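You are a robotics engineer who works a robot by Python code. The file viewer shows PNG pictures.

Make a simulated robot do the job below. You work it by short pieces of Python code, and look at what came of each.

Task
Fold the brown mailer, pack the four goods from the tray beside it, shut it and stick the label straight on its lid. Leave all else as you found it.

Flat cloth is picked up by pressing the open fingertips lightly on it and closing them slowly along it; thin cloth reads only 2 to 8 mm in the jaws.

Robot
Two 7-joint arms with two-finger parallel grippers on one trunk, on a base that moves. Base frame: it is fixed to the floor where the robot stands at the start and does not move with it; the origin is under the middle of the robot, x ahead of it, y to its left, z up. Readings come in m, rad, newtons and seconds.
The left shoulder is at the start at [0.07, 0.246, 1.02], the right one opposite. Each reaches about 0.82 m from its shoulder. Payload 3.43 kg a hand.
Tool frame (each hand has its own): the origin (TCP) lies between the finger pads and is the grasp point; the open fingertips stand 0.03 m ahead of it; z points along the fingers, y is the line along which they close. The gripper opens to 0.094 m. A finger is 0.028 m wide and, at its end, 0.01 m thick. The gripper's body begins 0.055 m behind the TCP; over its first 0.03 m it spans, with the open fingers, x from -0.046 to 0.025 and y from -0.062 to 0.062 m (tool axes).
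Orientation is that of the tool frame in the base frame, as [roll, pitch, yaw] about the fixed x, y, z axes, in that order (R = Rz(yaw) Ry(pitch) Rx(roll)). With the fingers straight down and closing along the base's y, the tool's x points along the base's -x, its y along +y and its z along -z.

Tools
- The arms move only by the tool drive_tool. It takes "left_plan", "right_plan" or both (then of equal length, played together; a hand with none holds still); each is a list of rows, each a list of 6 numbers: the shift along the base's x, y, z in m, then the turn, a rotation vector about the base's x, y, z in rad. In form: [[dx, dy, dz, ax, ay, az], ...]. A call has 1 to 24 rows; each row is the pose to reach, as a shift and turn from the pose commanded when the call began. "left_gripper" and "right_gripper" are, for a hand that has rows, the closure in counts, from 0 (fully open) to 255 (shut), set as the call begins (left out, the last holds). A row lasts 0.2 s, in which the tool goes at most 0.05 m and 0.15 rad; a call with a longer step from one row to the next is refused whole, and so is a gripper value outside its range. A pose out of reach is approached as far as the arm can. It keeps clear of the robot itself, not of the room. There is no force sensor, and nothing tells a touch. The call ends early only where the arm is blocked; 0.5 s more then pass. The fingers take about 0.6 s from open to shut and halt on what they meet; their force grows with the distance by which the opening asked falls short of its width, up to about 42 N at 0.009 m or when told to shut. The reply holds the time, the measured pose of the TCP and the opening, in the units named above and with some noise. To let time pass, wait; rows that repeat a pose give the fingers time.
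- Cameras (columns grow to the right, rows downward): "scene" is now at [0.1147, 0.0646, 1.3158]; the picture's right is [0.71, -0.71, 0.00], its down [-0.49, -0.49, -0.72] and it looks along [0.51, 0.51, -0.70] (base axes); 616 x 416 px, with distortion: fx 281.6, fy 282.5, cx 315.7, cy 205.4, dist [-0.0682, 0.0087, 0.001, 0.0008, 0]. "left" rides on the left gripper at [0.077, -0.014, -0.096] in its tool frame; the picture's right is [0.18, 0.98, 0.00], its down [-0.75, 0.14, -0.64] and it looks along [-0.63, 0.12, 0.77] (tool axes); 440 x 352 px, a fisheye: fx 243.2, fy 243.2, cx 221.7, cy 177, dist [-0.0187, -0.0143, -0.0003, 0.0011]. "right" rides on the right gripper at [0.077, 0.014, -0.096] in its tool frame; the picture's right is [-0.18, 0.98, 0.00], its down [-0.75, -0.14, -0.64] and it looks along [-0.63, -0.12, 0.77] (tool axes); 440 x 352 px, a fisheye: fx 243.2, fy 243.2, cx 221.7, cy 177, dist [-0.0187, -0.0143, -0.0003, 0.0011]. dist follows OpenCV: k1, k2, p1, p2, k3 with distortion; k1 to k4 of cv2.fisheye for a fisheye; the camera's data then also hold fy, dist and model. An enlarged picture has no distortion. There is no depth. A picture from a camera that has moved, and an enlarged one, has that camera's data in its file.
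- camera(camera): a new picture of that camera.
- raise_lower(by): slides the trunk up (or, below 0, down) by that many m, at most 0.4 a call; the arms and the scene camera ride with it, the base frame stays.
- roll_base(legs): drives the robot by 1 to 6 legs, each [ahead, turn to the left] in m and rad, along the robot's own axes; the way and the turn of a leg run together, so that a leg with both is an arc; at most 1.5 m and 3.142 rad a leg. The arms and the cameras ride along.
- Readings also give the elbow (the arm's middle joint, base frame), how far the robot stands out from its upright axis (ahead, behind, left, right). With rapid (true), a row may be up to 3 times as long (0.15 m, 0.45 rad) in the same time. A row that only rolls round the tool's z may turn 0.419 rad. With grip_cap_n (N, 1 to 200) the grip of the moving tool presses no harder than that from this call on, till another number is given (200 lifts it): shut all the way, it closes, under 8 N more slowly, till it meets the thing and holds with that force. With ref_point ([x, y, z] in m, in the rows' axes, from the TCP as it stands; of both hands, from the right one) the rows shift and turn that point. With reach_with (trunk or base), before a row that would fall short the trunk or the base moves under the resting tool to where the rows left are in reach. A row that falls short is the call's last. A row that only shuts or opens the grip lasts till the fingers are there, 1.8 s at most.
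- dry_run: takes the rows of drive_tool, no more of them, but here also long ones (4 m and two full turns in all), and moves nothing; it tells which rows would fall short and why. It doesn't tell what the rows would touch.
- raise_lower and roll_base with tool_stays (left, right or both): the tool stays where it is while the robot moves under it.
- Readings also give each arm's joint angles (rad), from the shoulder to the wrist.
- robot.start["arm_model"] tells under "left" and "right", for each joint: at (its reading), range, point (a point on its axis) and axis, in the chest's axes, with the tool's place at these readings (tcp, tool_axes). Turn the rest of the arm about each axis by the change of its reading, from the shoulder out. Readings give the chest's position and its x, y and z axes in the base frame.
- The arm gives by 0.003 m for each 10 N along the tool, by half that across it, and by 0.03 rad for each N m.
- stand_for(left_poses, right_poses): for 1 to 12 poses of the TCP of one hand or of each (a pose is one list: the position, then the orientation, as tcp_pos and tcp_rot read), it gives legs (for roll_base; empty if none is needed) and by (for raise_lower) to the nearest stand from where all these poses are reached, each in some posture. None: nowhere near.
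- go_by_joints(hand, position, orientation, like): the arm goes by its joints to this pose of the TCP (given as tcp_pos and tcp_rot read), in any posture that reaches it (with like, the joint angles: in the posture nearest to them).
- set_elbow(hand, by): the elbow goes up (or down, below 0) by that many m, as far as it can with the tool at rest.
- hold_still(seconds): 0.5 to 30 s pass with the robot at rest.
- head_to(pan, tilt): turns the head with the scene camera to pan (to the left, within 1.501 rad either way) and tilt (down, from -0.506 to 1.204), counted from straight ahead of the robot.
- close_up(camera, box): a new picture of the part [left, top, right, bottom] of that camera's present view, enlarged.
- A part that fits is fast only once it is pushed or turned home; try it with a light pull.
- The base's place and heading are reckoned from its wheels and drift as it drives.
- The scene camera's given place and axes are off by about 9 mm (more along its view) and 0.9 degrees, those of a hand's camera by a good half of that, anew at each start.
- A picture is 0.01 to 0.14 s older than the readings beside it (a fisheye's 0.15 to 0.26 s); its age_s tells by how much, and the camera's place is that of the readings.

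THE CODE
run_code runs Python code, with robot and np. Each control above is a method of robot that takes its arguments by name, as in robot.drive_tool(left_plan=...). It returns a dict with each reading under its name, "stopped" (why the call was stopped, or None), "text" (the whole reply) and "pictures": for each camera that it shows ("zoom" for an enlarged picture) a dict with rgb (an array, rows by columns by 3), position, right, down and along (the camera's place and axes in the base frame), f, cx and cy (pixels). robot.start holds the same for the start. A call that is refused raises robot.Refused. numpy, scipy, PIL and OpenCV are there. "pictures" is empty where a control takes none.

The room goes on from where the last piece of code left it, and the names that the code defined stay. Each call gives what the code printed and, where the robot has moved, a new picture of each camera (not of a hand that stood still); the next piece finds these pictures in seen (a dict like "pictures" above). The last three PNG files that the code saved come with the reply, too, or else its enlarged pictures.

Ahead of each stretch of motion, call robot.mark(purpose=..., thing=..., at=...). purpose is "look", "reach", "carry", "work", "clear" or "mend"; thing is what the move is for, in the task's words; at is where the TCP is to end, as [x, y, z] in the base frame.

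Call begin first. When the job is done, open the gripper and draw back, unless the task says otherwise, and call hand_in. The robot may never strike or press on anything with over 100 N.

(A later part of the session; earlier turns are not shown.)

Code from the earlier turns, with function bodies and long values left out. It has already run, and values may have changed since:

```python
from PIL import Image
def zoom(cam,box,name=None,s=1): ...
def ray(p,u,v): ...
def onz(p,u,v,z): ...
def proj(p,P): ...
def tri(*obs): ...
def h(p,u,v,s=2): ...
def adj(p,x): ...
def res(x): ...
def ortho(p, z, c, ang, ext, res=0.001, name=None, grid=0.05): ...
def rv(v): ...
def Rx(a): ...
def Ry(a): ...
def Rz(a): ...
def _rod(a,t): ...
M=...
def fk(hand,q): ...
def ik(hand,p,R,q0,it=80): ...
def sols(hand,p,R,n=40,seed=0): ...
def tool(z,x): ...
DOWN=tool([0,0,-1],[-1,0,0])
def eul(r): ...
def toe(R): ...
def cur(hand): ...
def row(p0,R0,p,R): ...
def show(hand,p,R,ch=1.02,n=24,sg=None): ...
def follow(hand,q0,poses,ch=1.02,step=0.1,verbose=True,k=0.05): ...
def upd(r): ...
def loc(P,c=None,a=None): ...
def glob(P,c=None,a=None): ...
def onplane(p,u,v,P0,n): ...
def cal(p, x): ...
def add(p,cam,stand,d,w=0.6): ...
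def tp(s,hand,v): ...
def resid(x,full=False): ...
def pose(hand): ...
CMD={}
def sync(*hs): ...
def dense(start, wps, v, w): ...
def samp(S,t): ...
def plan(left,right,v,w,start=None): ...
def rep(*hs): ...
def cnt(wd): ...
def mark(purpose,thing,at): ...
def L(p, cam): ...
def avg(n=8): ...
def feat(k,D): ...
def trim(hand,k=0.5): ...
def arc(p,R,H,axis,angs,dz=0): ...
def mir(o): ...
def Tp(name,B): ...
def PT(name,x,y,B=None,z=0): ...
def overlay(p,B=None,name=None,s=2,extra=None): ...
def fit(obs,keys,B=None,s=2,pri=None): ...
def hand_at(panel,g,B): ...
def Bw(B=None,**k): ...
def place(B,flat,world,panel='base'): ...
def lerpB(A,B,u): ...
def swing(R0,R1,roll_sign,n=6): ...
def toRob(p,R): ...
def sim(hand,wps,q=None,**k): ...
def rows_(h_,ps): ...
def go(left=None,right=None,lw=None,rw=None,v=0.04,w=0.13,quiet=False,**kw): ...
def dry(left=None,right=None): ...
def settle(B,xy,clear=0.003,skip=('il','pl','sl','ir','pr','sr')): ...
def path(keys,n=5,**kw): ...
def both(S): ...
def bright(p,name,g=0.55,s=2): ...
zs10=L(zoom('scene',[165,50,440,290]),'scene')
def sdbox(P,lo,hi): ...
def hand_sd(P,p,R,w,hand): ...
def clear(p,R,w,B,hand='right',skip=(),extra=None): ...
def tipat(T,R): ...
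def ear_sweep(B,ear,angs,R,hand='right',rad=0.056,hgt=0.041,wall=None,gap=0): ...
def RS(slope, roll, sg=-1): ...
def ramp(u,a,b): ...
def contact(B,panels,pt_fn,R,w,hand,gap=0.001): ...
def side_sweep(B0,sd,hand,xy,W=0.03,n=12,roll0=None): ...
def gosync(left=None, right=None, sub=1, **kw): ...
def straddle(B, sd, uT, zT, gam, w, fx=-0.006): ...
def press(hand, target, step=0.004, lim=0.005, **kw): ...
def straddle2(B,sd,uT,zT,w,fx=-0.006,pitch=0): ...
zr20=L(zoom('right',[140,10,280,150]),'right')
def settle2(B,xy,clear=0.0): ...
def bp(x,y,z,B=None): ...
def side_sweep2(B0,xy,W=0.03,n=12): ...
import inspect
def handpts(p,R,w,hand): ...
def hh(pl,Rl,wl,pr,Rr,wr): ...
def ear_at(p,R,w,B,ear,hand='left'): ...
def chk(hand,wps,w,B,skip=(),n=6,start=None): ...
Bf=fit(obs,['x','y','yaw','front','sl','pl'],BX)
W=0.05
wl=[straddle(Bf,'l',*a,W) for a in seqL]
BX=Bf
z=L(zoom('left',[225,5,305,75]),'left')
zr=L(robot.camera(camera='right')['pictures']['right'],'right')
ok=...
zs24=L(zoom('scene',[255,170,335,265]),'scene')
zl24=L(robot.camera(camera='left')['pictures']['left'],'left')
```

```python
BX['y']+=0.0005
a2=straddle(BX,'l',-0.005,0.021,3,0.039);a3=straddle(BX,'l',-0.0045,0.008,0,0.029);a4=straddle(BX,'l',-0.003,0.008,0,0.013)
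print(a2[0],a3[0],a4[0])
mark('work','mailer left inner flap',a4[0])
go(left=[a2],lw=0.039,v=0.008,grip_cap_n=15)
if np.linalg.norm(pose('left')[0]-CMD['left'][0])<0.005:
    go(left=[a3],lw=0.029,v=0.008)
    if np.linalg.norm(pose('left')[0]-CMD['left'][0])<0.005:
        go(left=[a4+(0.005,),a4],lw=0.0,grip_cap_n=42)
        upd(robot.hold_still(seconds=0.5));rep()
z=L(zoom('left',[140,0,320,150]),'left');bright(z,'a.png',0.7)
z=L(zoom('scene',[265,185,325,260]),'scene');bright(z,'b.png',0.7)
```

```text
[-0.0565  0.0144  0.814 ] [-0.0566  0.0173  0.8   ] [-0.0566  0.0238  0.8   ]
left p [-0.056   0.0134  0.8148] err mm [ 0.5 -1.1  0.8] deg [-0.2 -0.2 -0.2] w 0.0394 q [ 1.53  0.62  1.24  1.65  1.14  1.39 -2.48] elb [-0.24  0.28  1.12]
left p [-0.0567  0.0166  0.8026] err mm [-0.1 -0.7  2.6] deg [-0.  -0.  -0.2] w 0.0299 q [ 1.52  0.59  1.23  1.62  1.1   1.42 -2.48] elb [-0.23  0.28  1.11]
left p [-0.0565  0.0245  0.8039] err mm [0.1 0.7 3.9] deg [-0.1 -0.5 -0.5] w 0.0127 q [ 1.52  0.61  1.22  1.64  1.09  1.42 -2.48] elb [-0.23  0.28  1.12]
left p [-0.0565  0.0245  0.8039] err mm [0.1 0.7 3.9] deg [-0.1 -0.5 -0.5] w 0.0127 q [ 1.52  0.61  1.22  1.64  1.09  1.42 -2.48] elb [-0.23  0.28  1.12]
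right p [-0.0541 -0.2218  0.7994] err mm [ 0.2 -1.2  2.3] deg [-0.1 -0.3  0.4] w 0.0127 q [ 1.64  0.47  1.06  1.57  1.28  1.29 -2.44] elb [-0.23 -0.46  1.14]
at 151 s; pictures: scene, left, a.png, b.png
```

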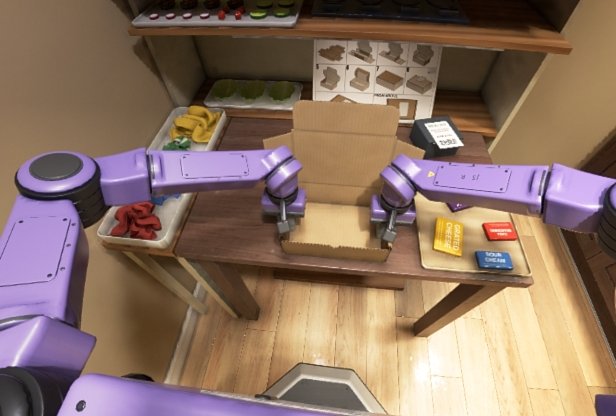

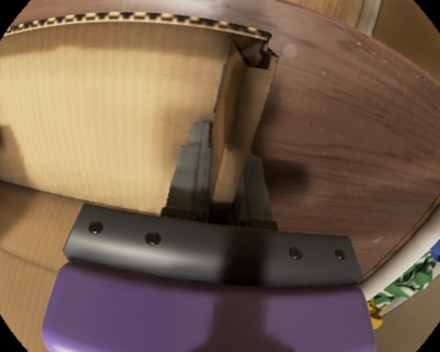

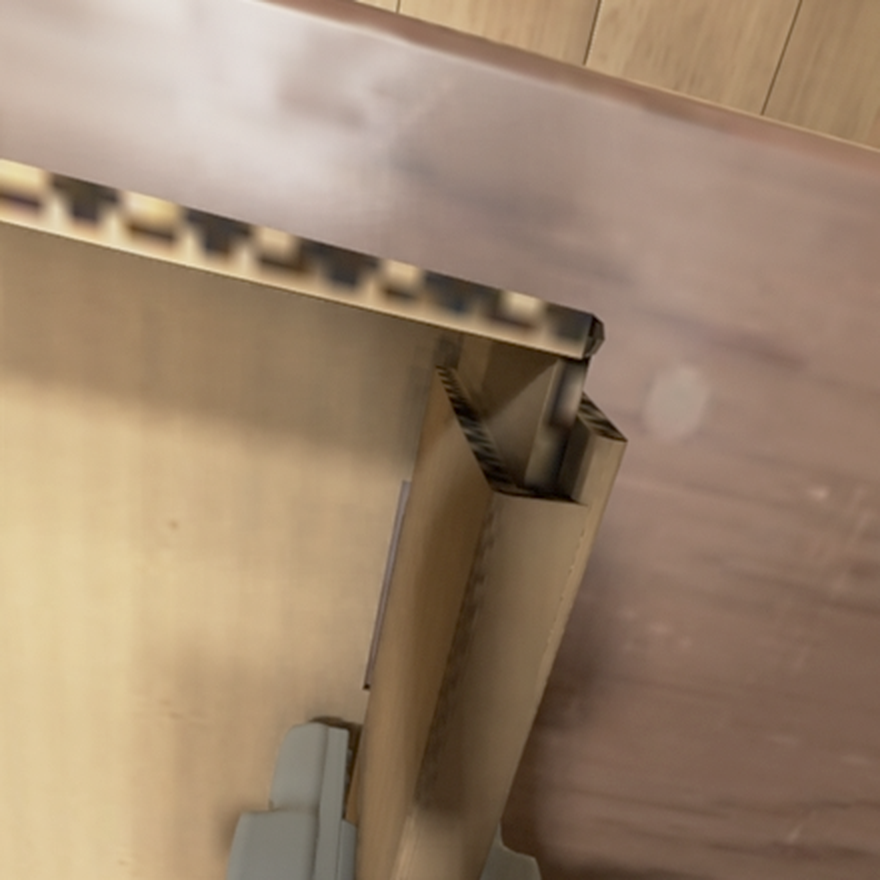

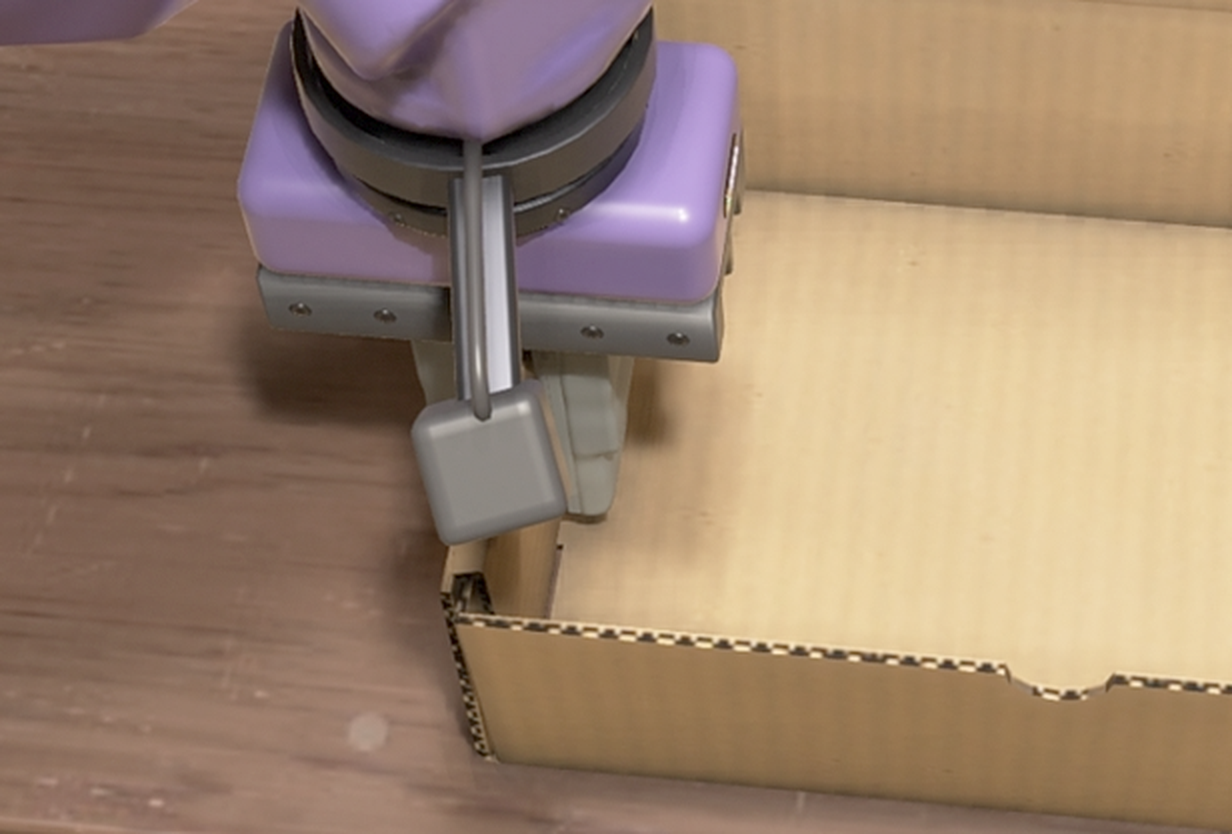

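```python
zg1=L(zoom('scene',[415,190,535,285],'a.png',2),'scene')
ortho(zg1,0.782,[0,0],0,[-0.17,0.17,-0.62,-0.29],0.0004,'b.png')
zr=L(zoom('right',[0,60,130,300]),'right');Image.fromarray(zr['rgb']).resize((zr['rgb'].shape[1]*2,zr['rgb'].shape[0]*2),Image.LANCZOS).save('c.png')
print(zg1['position'],zr['position'])
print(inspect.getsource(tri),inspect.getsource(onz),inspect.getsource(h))
```

```text
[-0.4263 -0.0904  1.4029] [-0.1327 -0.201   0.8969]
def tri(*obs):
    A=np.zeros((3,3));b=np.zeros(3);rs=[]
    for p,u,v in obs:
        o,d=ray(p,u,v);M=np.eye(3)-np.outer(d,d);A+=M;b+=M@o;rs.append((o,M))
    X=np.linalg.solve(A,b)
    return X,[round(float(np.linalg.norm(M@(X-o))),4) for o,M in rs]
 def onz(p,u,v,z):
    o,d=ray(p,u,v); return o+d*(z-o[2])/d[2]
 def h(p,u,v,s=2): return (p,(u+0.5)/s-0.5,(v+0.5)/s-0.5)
at 151 s; pictures: a.png, b.png, c.png
```

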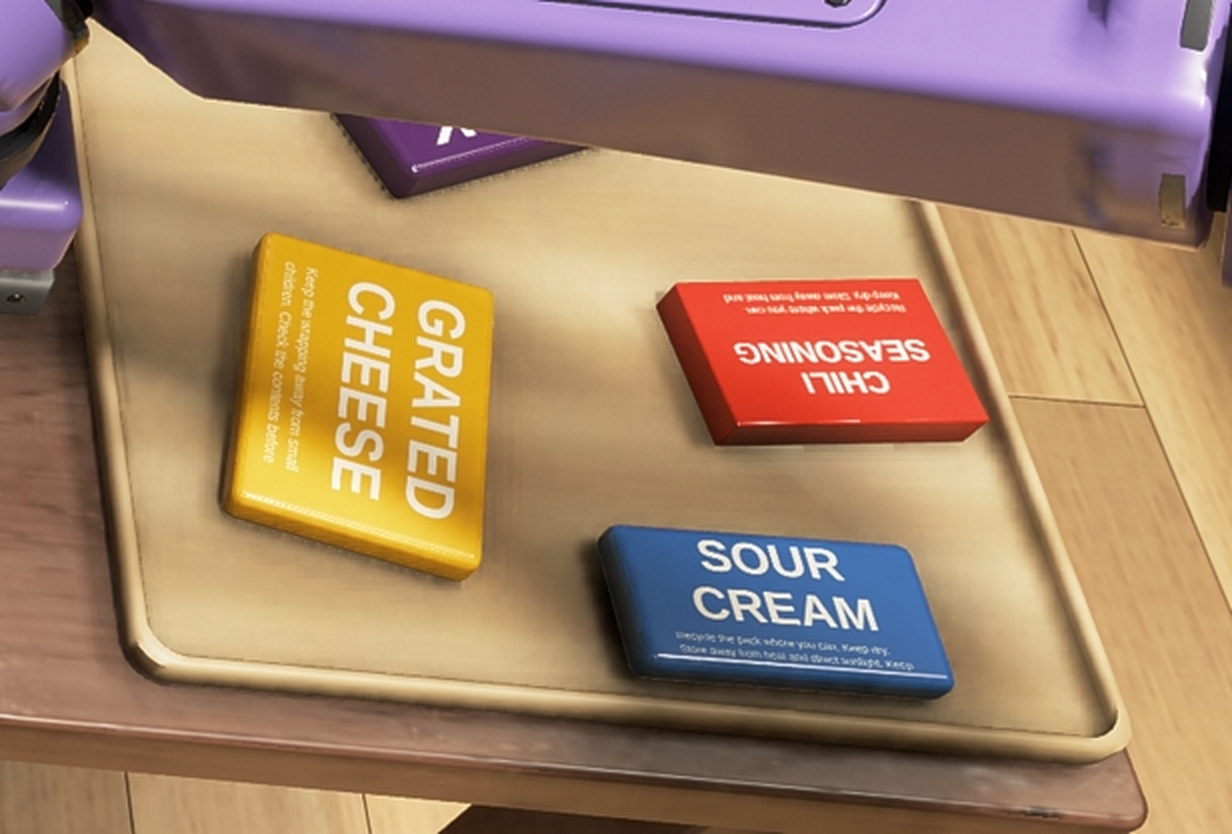

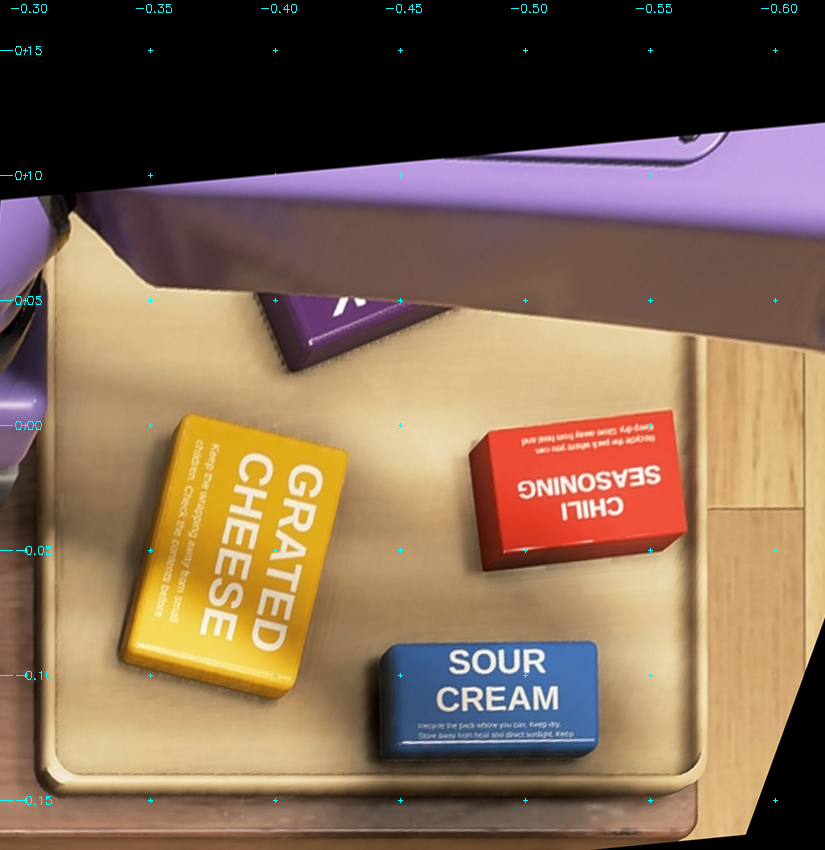

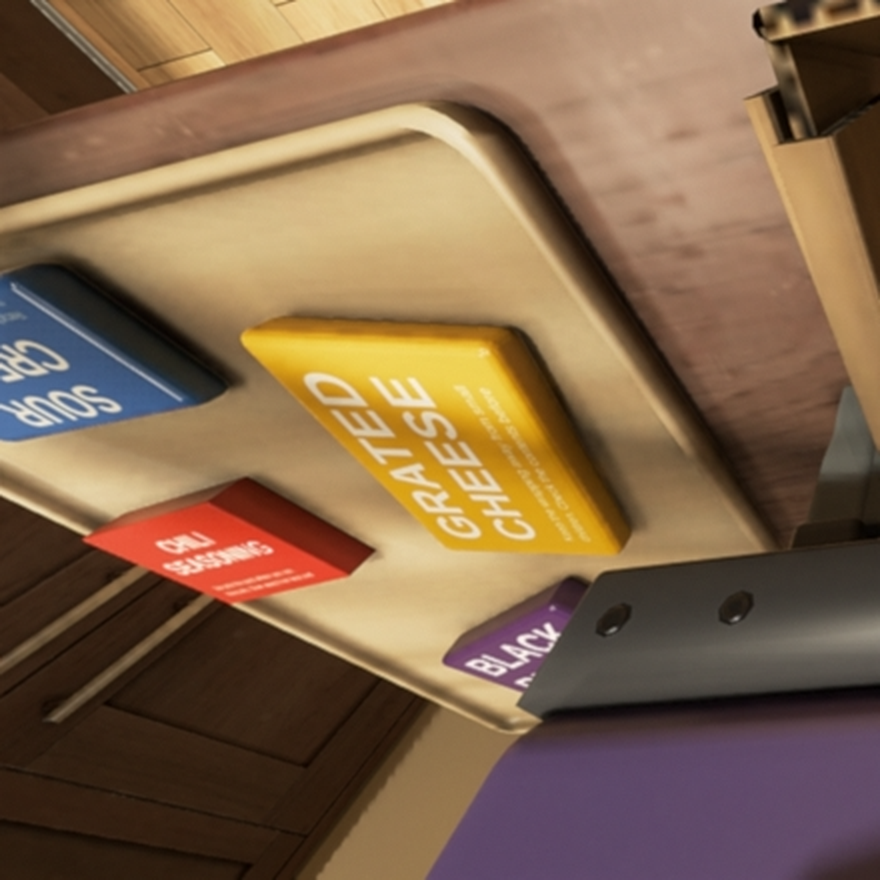

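```python
for nme,a,b in [('chili top NL',(737,426),(212,488)),('chili bot NL',(717,445),(246,477)),('chili top FL',(676,283),(351,575)),('chili bot FL',(656,304),(375,550)),('chili top NR',(988,423),(84,540)),
 ('cheese NR',(480,560),(243,338)),('cheese FR',(494,292),(440,546)),('cheese FL',(272,234),(620,553)),('cheese NL',(238,497),(497,335)),('cheese D',(453,484),(303,378)),('cream S',(702,546),(115,412)),('beans bot',(400,198),(570,577))]:
    print(nme,*tri(h(zg1,*a),h(zr,*b)))
c=[k for k,v in globals().items() if isinstance(v,dict) and v.get('cam')=='scene' and 'rgb' in v]
for k in c:
    uv=proj(globals()[k],np.array([0.08,-0.46,0.78]))[0];H_,W_=globals()[k]['rgb'].shape[:2]
    if 0<uv[0]<W_ and 0<uv[1]<H_: print(k,uv,globals()[k]['f'])
```

```text
chili top NL [-0.0487 -0.4956  0.774 ] [0.0018, 0.0018]
chili bot NL [-0.0479 -0.4945  0.7649] [0.0003, 0.0003]
chili top FL [ 0.0016 -0.4888  0.7769] [0.0005, 0.0005]
chili bot FL [ 0.0009 -0.4883  0.765 ] [0.0002, 0.0002]
chili top NR [-0.0397 -0.5674  0.778 ] [0.001, 0.001]
cheese NR [-0.0999 -0.4107  0.7759] [0.0006, 0.0006]
cheese FR [-0.0091 -0.432   0.778 ] [0.0006, 0.0006]
cheese FL [ 0.0111 -0.3694  0.7735] [0.0011, 0.0011]
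cheese NL [-0.0842 -0.3469  0.7698] [0.0017, 0.0017]
cheese D [-0.0831 -0.4038  0.7806] [0.0046, 0.0046]
cream S [-0.0881 -0.4744  0.7775] [0.0012, 0.0012]
beans bot [ 0.0348 -0.4164  0.7647] [0.0008, 0.0008]
zs10 [590.9514 259.0467] 472.8
zg1 [264.4134  32.6299] 1185.6
at 151 s; pictures: none, as the robot has not moved
```

```python
ortho(zg1,0.7775,[0,0],0,[-0.15,0.07,-0.59,-0.32],0.00025,'a.png')
ortho(zs10,0.780,[0,0],0,[-0.15,0.2,-0.59,-0.30],0.0004,'b.png')
c=[k for k,v in globals().items() if isinstance(v,dict) and 'rgb' in v and 'along' in v]
print(c)
```

```text
['z1', 'z2', 'z3', 'zs', 'zl', 'zr', 'z', 'q', 'zs1', 'S2', 'zs3', 'zr3', 'zl3', 'zr4', 'zl4', 'zs4', 'zs5', 'zs6', 'zr6', 'zs7', 'zs8', 'zs9', 'zl9', 'zr9', 'zs9b', 'zs10', 'zr10', 'zl10', 'zs11', 'zs12', 'zr12', 'zs13', 'zr13', 'zs14', 'zr14', 'zs15', 'zl15', 'zs16', 'zl16', 'zs17', 'zl17', 'zr17', 'zs18', 'zl18', 'zs19', 'zl19', 'zr20', 'zs20', 'zs21', 'zl21', 'zs22', 'zl22', 'pz', 'ql', 'zs23', 'zl23', 'zs24', 'zr24', 'zl24', 'zg1']
at 151 s; pictures: a.png, b.png
```

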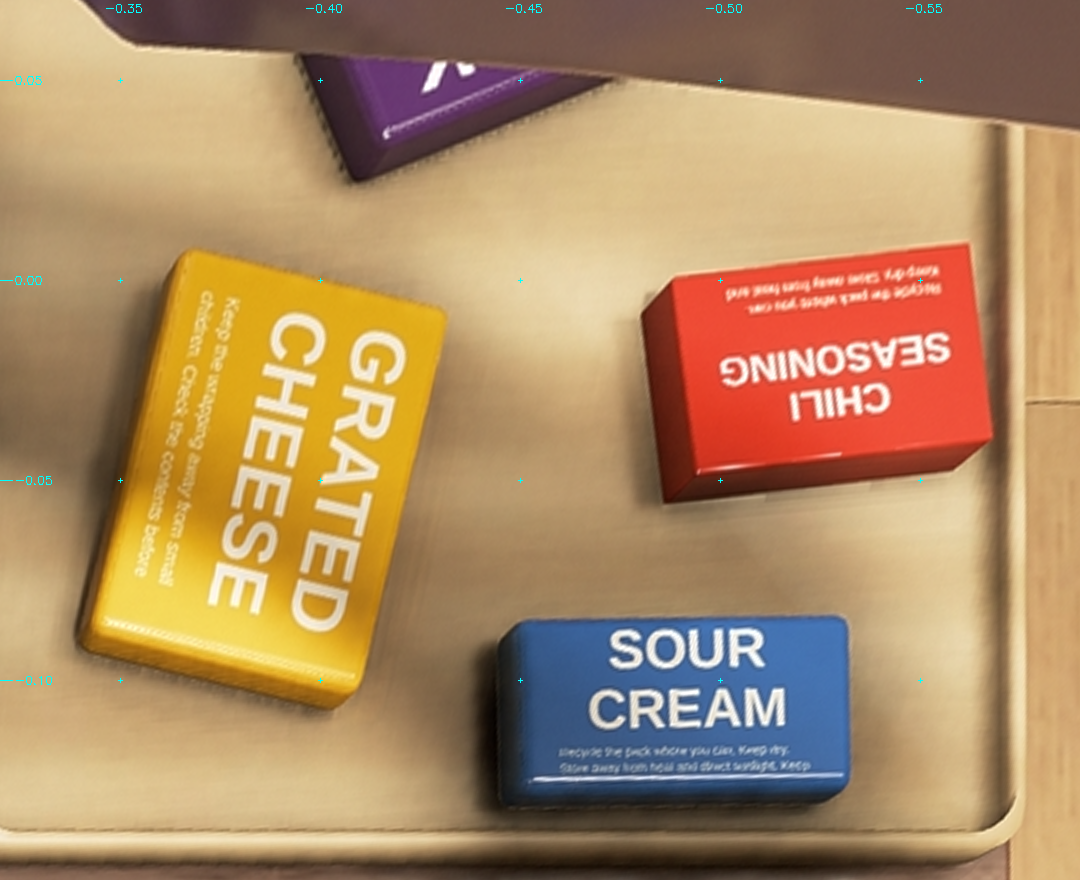

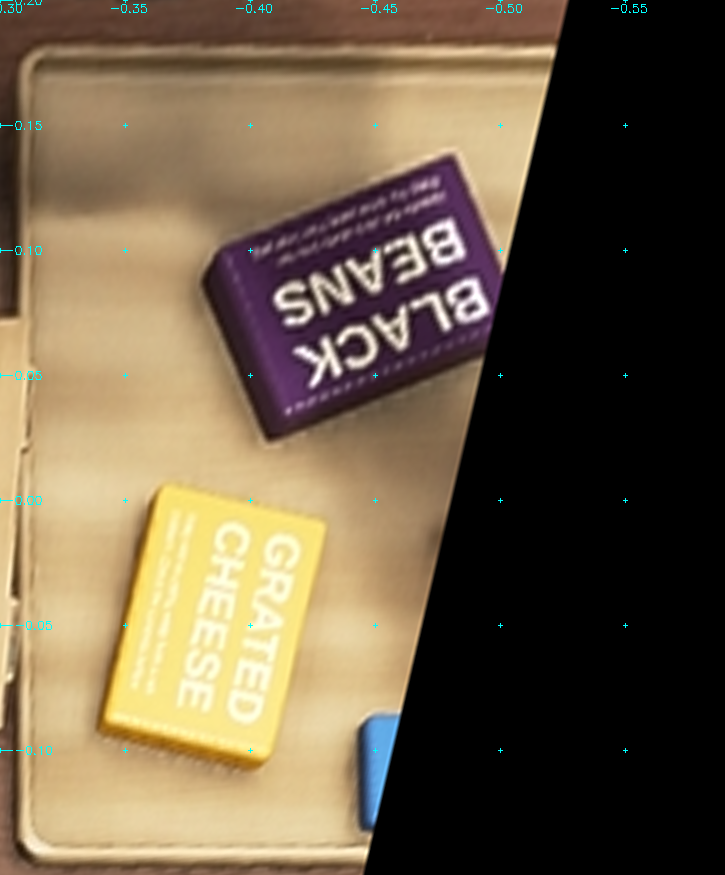

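```python
BX=Bw(BX,sl=89.5,pl=90,il=90,lid=0,dl=0.5,dr=1.5,z=0.7619)
def dustgrasp(sg,tau,s=0.112,d=0.057):
    t=np.radians(tau);z=np.array([-np.sin(t),-sg*np.cos(t),0]);x=np.array([np.cos(t),-sg*np.sin(t),0])
    return np.array([0.159+s,sg*(0.1125+d),0])-0.02*z,tool(z,x)
for tau in (50,):
  for hand,sg,pn in(('left',1,'dl'),('right',-1,'dr')):
    g=dustgrasp(sg,tau)
    Bs_=[Bw(BX,dl=a,dr=a) for a in(0,30,60,92)]+[Bw(BX,dl=92,dr=92,lid=a,back=88) for a in(20,40,54)]
    wp=[hand_at(pn,g,B) for B in Bs_]
    pre=(wp[0][0]-0.05*wp[0][1][:,2],wp[0][1])
    print(hand,tau,pre[0]);
    for (p,R),B in zip(wp,Bs_): print(p,R[:,2],clear(p,R,0.002,B,hand,skip=(pn,)))
    sim(hand,[(CMD[hand][0]+[0,0,0.1],CMD[hand][1]),pre]+wp)
print(M['left']['rng'].T)
```

```text
left 50 [0.0465 0.1182 1.0049]
[0.0442 0.0861 0.9667] [-0.0461 -0.6435 -0.7641] {}
[0.0095 0.0762 0.9692] [ 0.2733 -0.553  -0.7871] {}
[-0.0157  0.0503  0.971 ] [ 0.5048 -0.3146 -0.8039] {}
[-0.0244  0.0128  0.9717] [ 0.5856  0.0304 -0.81  ] {}
[-0.0725  0.0122  0.9394] [ 0.8473  0.0339 -0.53  ] {}
[-0.1002  0.0118  0.8972] [ 0.9774  0.0357 -0.2082] {}
[-0.1101  0.0117  0.8632] [0.9988 0.036  0.0346] {}
   [ 1.75  0.65  1.22  1.73  1.22  1.56 -2.54] [0.32 0.4  0.03] err 0.000 jump 0.05
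   [ 1.66  0.82  1.46  1.16  1.83  1.65 -1.75] [0.29 0.44 0.02] err 0.000 jump 0.07
   [ 1.58  0.78  1.48  1.21  1.85  1.52 -1.67] [ 0.3   0.43 -0.  ] err 0.000 jump 0.04
   [ 1.63  1.04  1.45  1.73  1.63  1.05 -0.71] [0.24 0.48 0.01] err 0.000 jump 0.17
   [1.75 1.04 1.33 2.03 1.   1.04 0.36] [0.24 0.48 0.02] err 0.000 jump 0.19
   [1.82 0.74 1.27 2.04 0.61 1.5  1.05] [0.3  0.42 0.05] err 0.000 jump 0.15
   [ 1.8   0.73  1.02  2.32 -0.12  1.68  1.45] [0.3  0.42 0.04] err 0.000 jump 0.20
   [ 1.72  0.47  0.71  2.28 -0.81  2.16  1.59] [0.34 0.36 0.02] err 0.000 jump 0.18
   [ 1.6   0.22  0.53  2.09 -1.28  2.66  1.44] [ 0.36  0.29 -0.02] err 0.000 jump 0.20
right 50 [ 0.0523 -0.3107  1.0049]
[ 0.0491 -0.2786  0.9667] [-0.0635  0.642  -0.7641] {}
[ 0.0142 -0.2697  0.9692] [ 0.2582  0.5602 -0.7871] {}
[-0.0117 -0.2445  0.971 ] [ 0.4961  0.3281 -0.8039] {}
[-0.0215 -0.2073  0.9717] [ 0.5862 -0.0145 -0.81  ] {}
[-0.0695 -0.2079  0.9394] [ 0.8479 -0.011  -0.53  ] {}
[-0.0972 -0.2083  0.8972] [ 0.9781 -0.0092 -0.2082] {}
[-0.1071 -0.2084  0.8632] [ 0.9994 -0.0089  0.0346] {}
   [ 1.85  0.52  1.09  1.67  1.38  1.44 -2.51] [ 0.33 -0.37  0.06] err 0.000 jump 0.04
   [ 1.7   0.7   1.38  1.07  1.91  1.64 -1.8 ] [ 0.31 -0.41  0.02] err 0.000 jump 0.08
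   [ 1.62  0.67  1.41  1.12  1.91  1.52 -1.72] [ 0.32 -0.4   0.01] err 0.000 jump 0.04
   [ 1.68  0.94  1.38  1.67  1.69  1.02 -0.74] [ 0.26 -0.46  0.02] err 0.000 jump 0.17
   [1.82 0.93 1.24 1.98 1.07 0.97 0.37] [ 0.26 -0.46  0.04] err 0.000 jump 0.19
   [1.89 0.64 1.2  1.98 0.69 1.42 1.09] [ 0.31 -0.4   0.07] err 0.000 jump 0.16
   [ 1.88  0.61  0.97  2.27 -0.04  1.61  1.54] [ 0.31 -0.39  0.06] err 0.000 jump 0.19
   [ 1.78  0.34  0.68  2.24 -0.7   2.1   1.7 ] [ 0.35 -0.33  0.04] err 0.000 jump 0.18
   [ 1.67  0.06  0.48  2.06 -1.08  2.58  1.62] [ 0.36 -0.25  0.  ] err 0.000 jump 0.18
[[-1.1519 -0.4014 -2.5656  0.0349 -2.8623 -2.8623 -3.002 ]
 [ 2.9671  2.5656  2.5656  2.5133  2.8623  2.8623  3.002 ]]
at 151 s; pictures: none, as the robot has not moved
```

```python
GOODS={'cheese':dict(c=(-0.048,-0.3875),yaw=-13.4,w=0.069),'beans':dict(c=(0.085,-0.448),yaw=-69,w=0.075),'chili':dict(c=(-0.0195,-0.528),yaw=-83.3,w=0.049),'cream':dict(c=(-0.1055,-0.490),yaw=0.3,w=0.085)}
def gpose(n,z): g=GOODS[n];return np.array([g['c'][0],g['c'][1],z]),Rz(g['yaw'])@DOWN
gL=dustgrasp(1,55);pL=hand_at('dl',gL,BX);preL=(pL[0]-0.055*pL[1][:,2],pL[1])
p,R=CMD['left'];Rs=swing(R,preL[1],0,3)
wl=[(p+[0,0,0.02],R,0.02),(p+[0,0.002,0.095],R),(np.array([-0.035,0.09,0.975]),Rs[0]),(np.array([0.005,0.12,1.01]),Rs[1]),preL]
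p,R=CMD['right']
wr=[(p+[0,0,0.02],R,0.02),(p+[0,-0.003,0.092],R),(np.array([-0.05,-0.30,0.895]),Rz(-6)@DOWN),(np.array([-0.048,-0.375,0.865]),gpose('cheese',0)[1]),gpose('cheese',0.83)]
chk('left',wl,0.04,BX);chk('right',wr,0.088,BX)
if dry(left=wl,right=wr):
    mark('reach','grated cheese',wr[-1][0])
    go(left=wl,right=wr,lw=0.04,rw=0.088,grip_cap_n=20)
    zr=L(robot.camera(camera='right')['pictures']['right'],'right')
    ortho(zr,0.7775,[0,0],0,[-0.13,0.04,-0.47,-0.31],0.00025,'a.png')
    zs=L(zoom('scene',[260,160,420,275]),'scene');overlay(zs,BX,'b.png')
```

```text
[-0.0566  0.0238  0.82  ] {}
[-0.0566  0.0258  0.895 ] {}
[-0.035  0.09   0.975] {}
[0.005 0.12  1.01 ] {}
[0.0462 0.1163 1.0128] {}
[-0.0543 -0.2206  0.8171] {}
[-0.0543 -0.2236  0.8891] {}
[-0.05  -0.3    0.895] {}
[-0.048 -0.375  0.865] {}
[-0.048  -0.3875  0.83  ] {}
every row is in reach
left p [0.0459 0.1157 1.0129] err mm [-0.3 -0.5  0.1] deg [ 0.1  0.1 -0.2] w 0.0398 q [ 1.63  0.8   1.56  1.18  1.66  1.72 -1.69] elb [-0.27  0.32  1.15]
right p [-0.0478 -0.3873  0.8324] err mm [0.2 0.2 2.4] deg [ 0.  -0.   0.1] w 0.0883 q [ 1.77  0.88  0.98  1.66  1.3   1.33 -2.57] elb [-0.3  -0.56  1.16]
at 155 s; pictures: scene, right, left, a.png, b.png
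```

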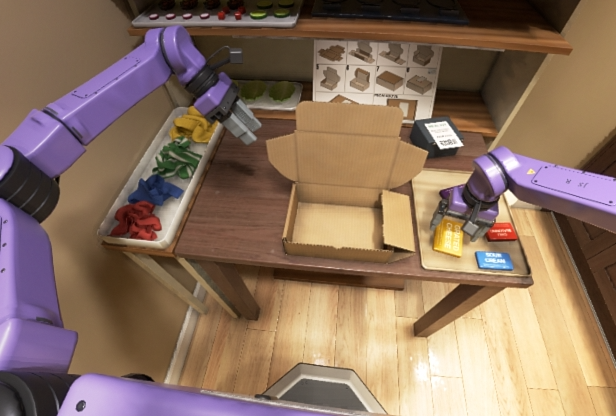

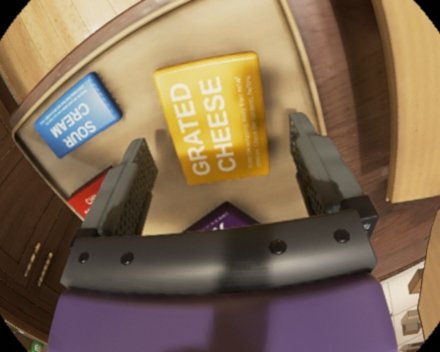

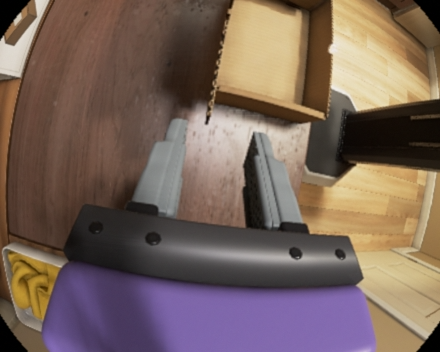

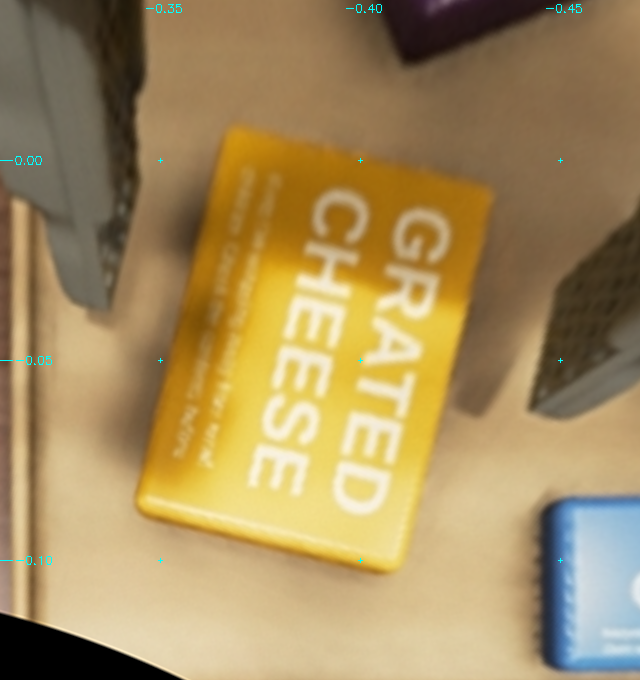

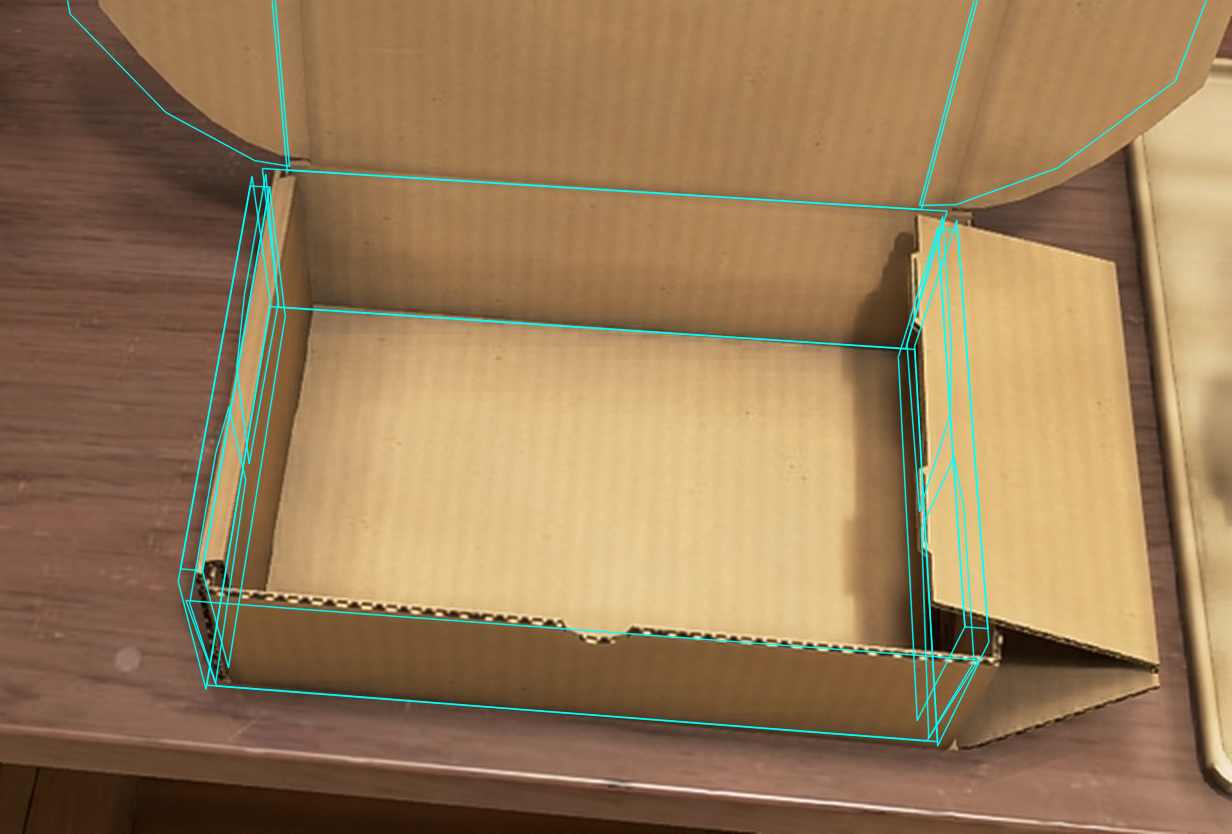

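```python
z1=L(zoom('scene',[275,175,335,260]),'scene');bright(z1,'a.png',0.8)
z2=L(zoom('scene',[365,178,425,268]),'scene');bright(z2,'b.png',0.8)
z3=L(zoom('left',[200,0,345,135]),'left');bright(z3,'c.png',0.7)
```

```text
at 155 s; pictures: a.png, b.png, c.png
```

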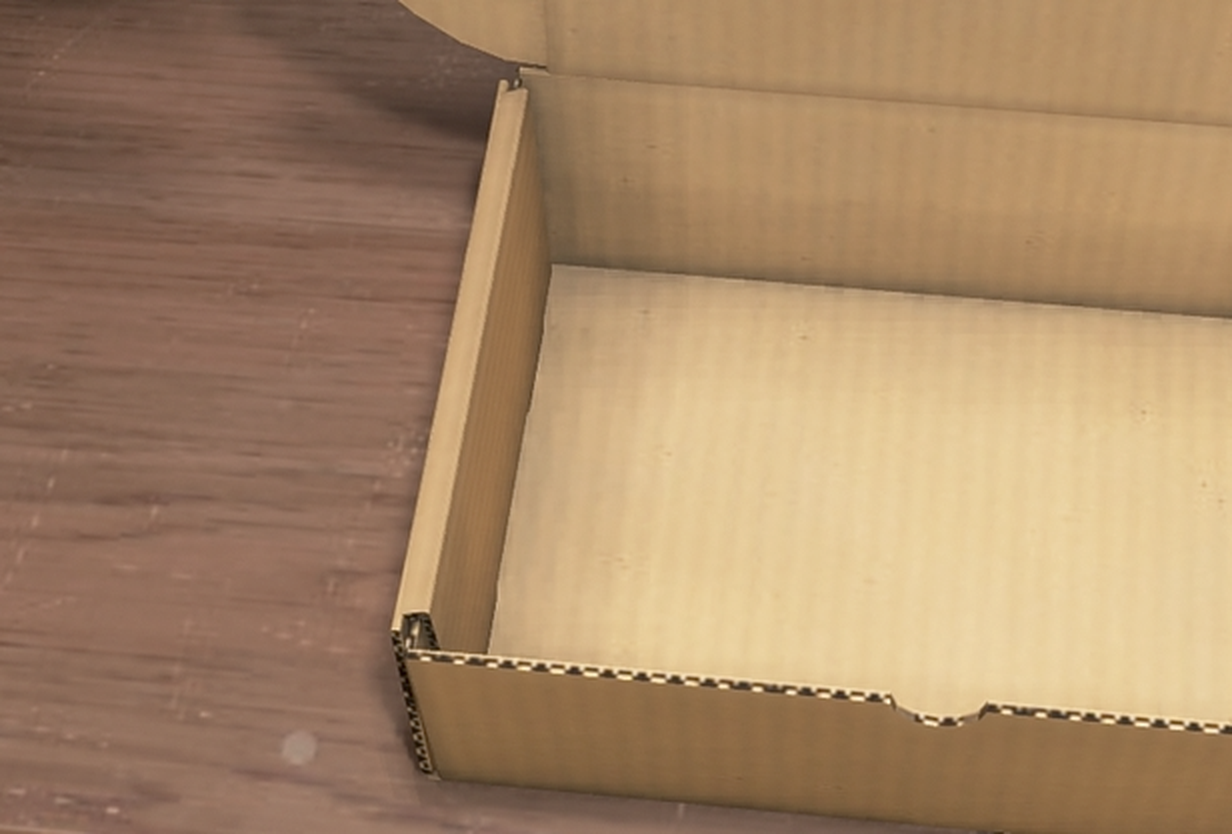

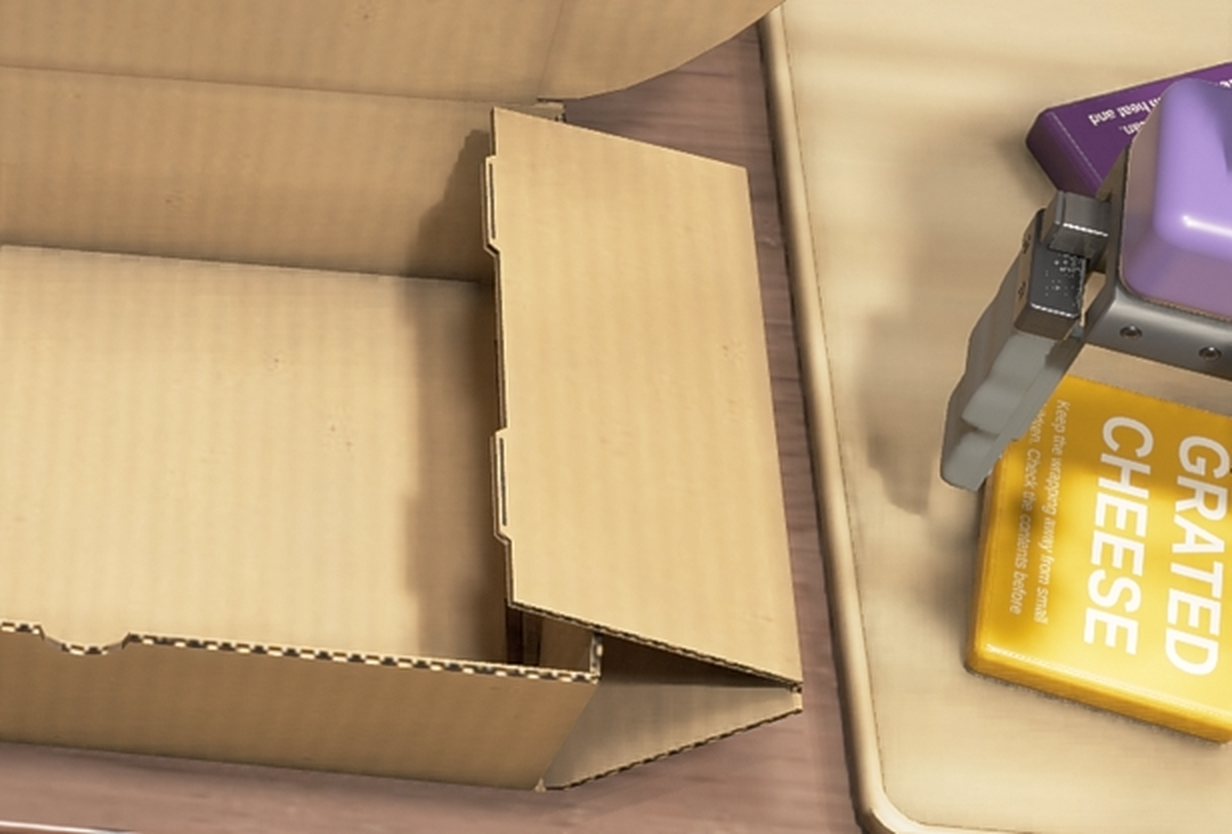

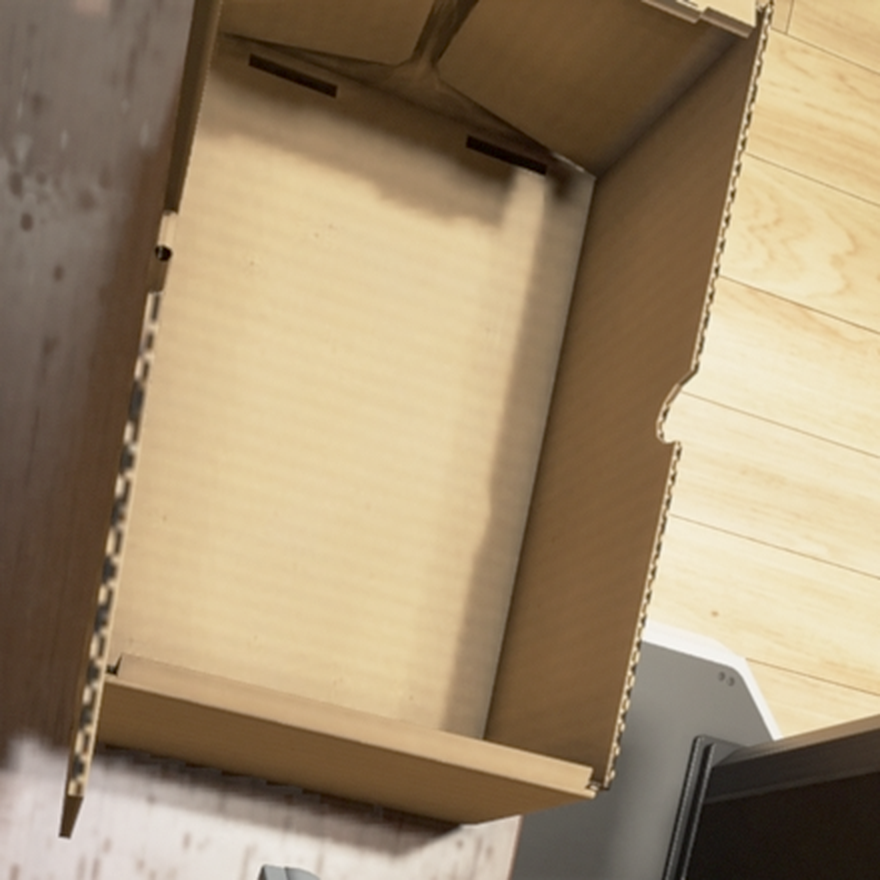

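```python
bright(zr20,'a.png',0.7)
obs=[(z2,'ir',.075,-.2854,493,108),(z2,'ir',-.075,-.2854,511,601),(z2,'ir',.078,-.21,746,169),(z2,'ir',-.078,-.21,801,684),(z2,'sr',-.0825,-.203,802,712),(z2,'base',-.0825,-.125,543,789),(z2,'front',-.158,-.1225,598,680),(z2,'back',.159,-.1225,564,101),(z2,'front',-.158,.0102,42,628),(z2,'front',-.158,-.0102,127,639),
(z1,'front',-.158,.1225,407,654),(z1,'base',-.0825,.125,428,778),(z1,'back',.159,.1225,520,68),(z3,'base',.026,-.119,336,91),(z3,'base',.06,-.119,250,61),(z3,'base',-.026,-.119,468,143),(z3,'base',-.06,-.119,546,168),(z3,'front',-.158,.1225,607,790),(z3,'efr',-.084,-.199,437,86),(z3,'ebr',.084,-.199,398,64)]
B2=fit(obs,['x','y','yaw','front','back','sr','pr','ir','efr','ebr'],Bw(BX,sr=45,pr=50,ir=55,efr=80,ebr=80))
overlay(z2,B2,'b.png');overlay(z3,B2,'c.png');
```

```text
{'x': -0.0461, 'y': -0.1053, 'yaw': -0.3, 'front': 83.8, 'back': 86.4, 'sr': 48.4, 'pr': 63.8, 'ir': 51.9, 'efr': 88.5, 'ebr': 83.4} res [2.1 1.4 1.  2.9 2.2 2.  0.5 1.7 0.6 1.1 0.1 3.2 0.6 2.  1.3 0.3 2.9 2.5 2.3 5.9]
at 155 s; pictures: a.png, b.png, c.png
```

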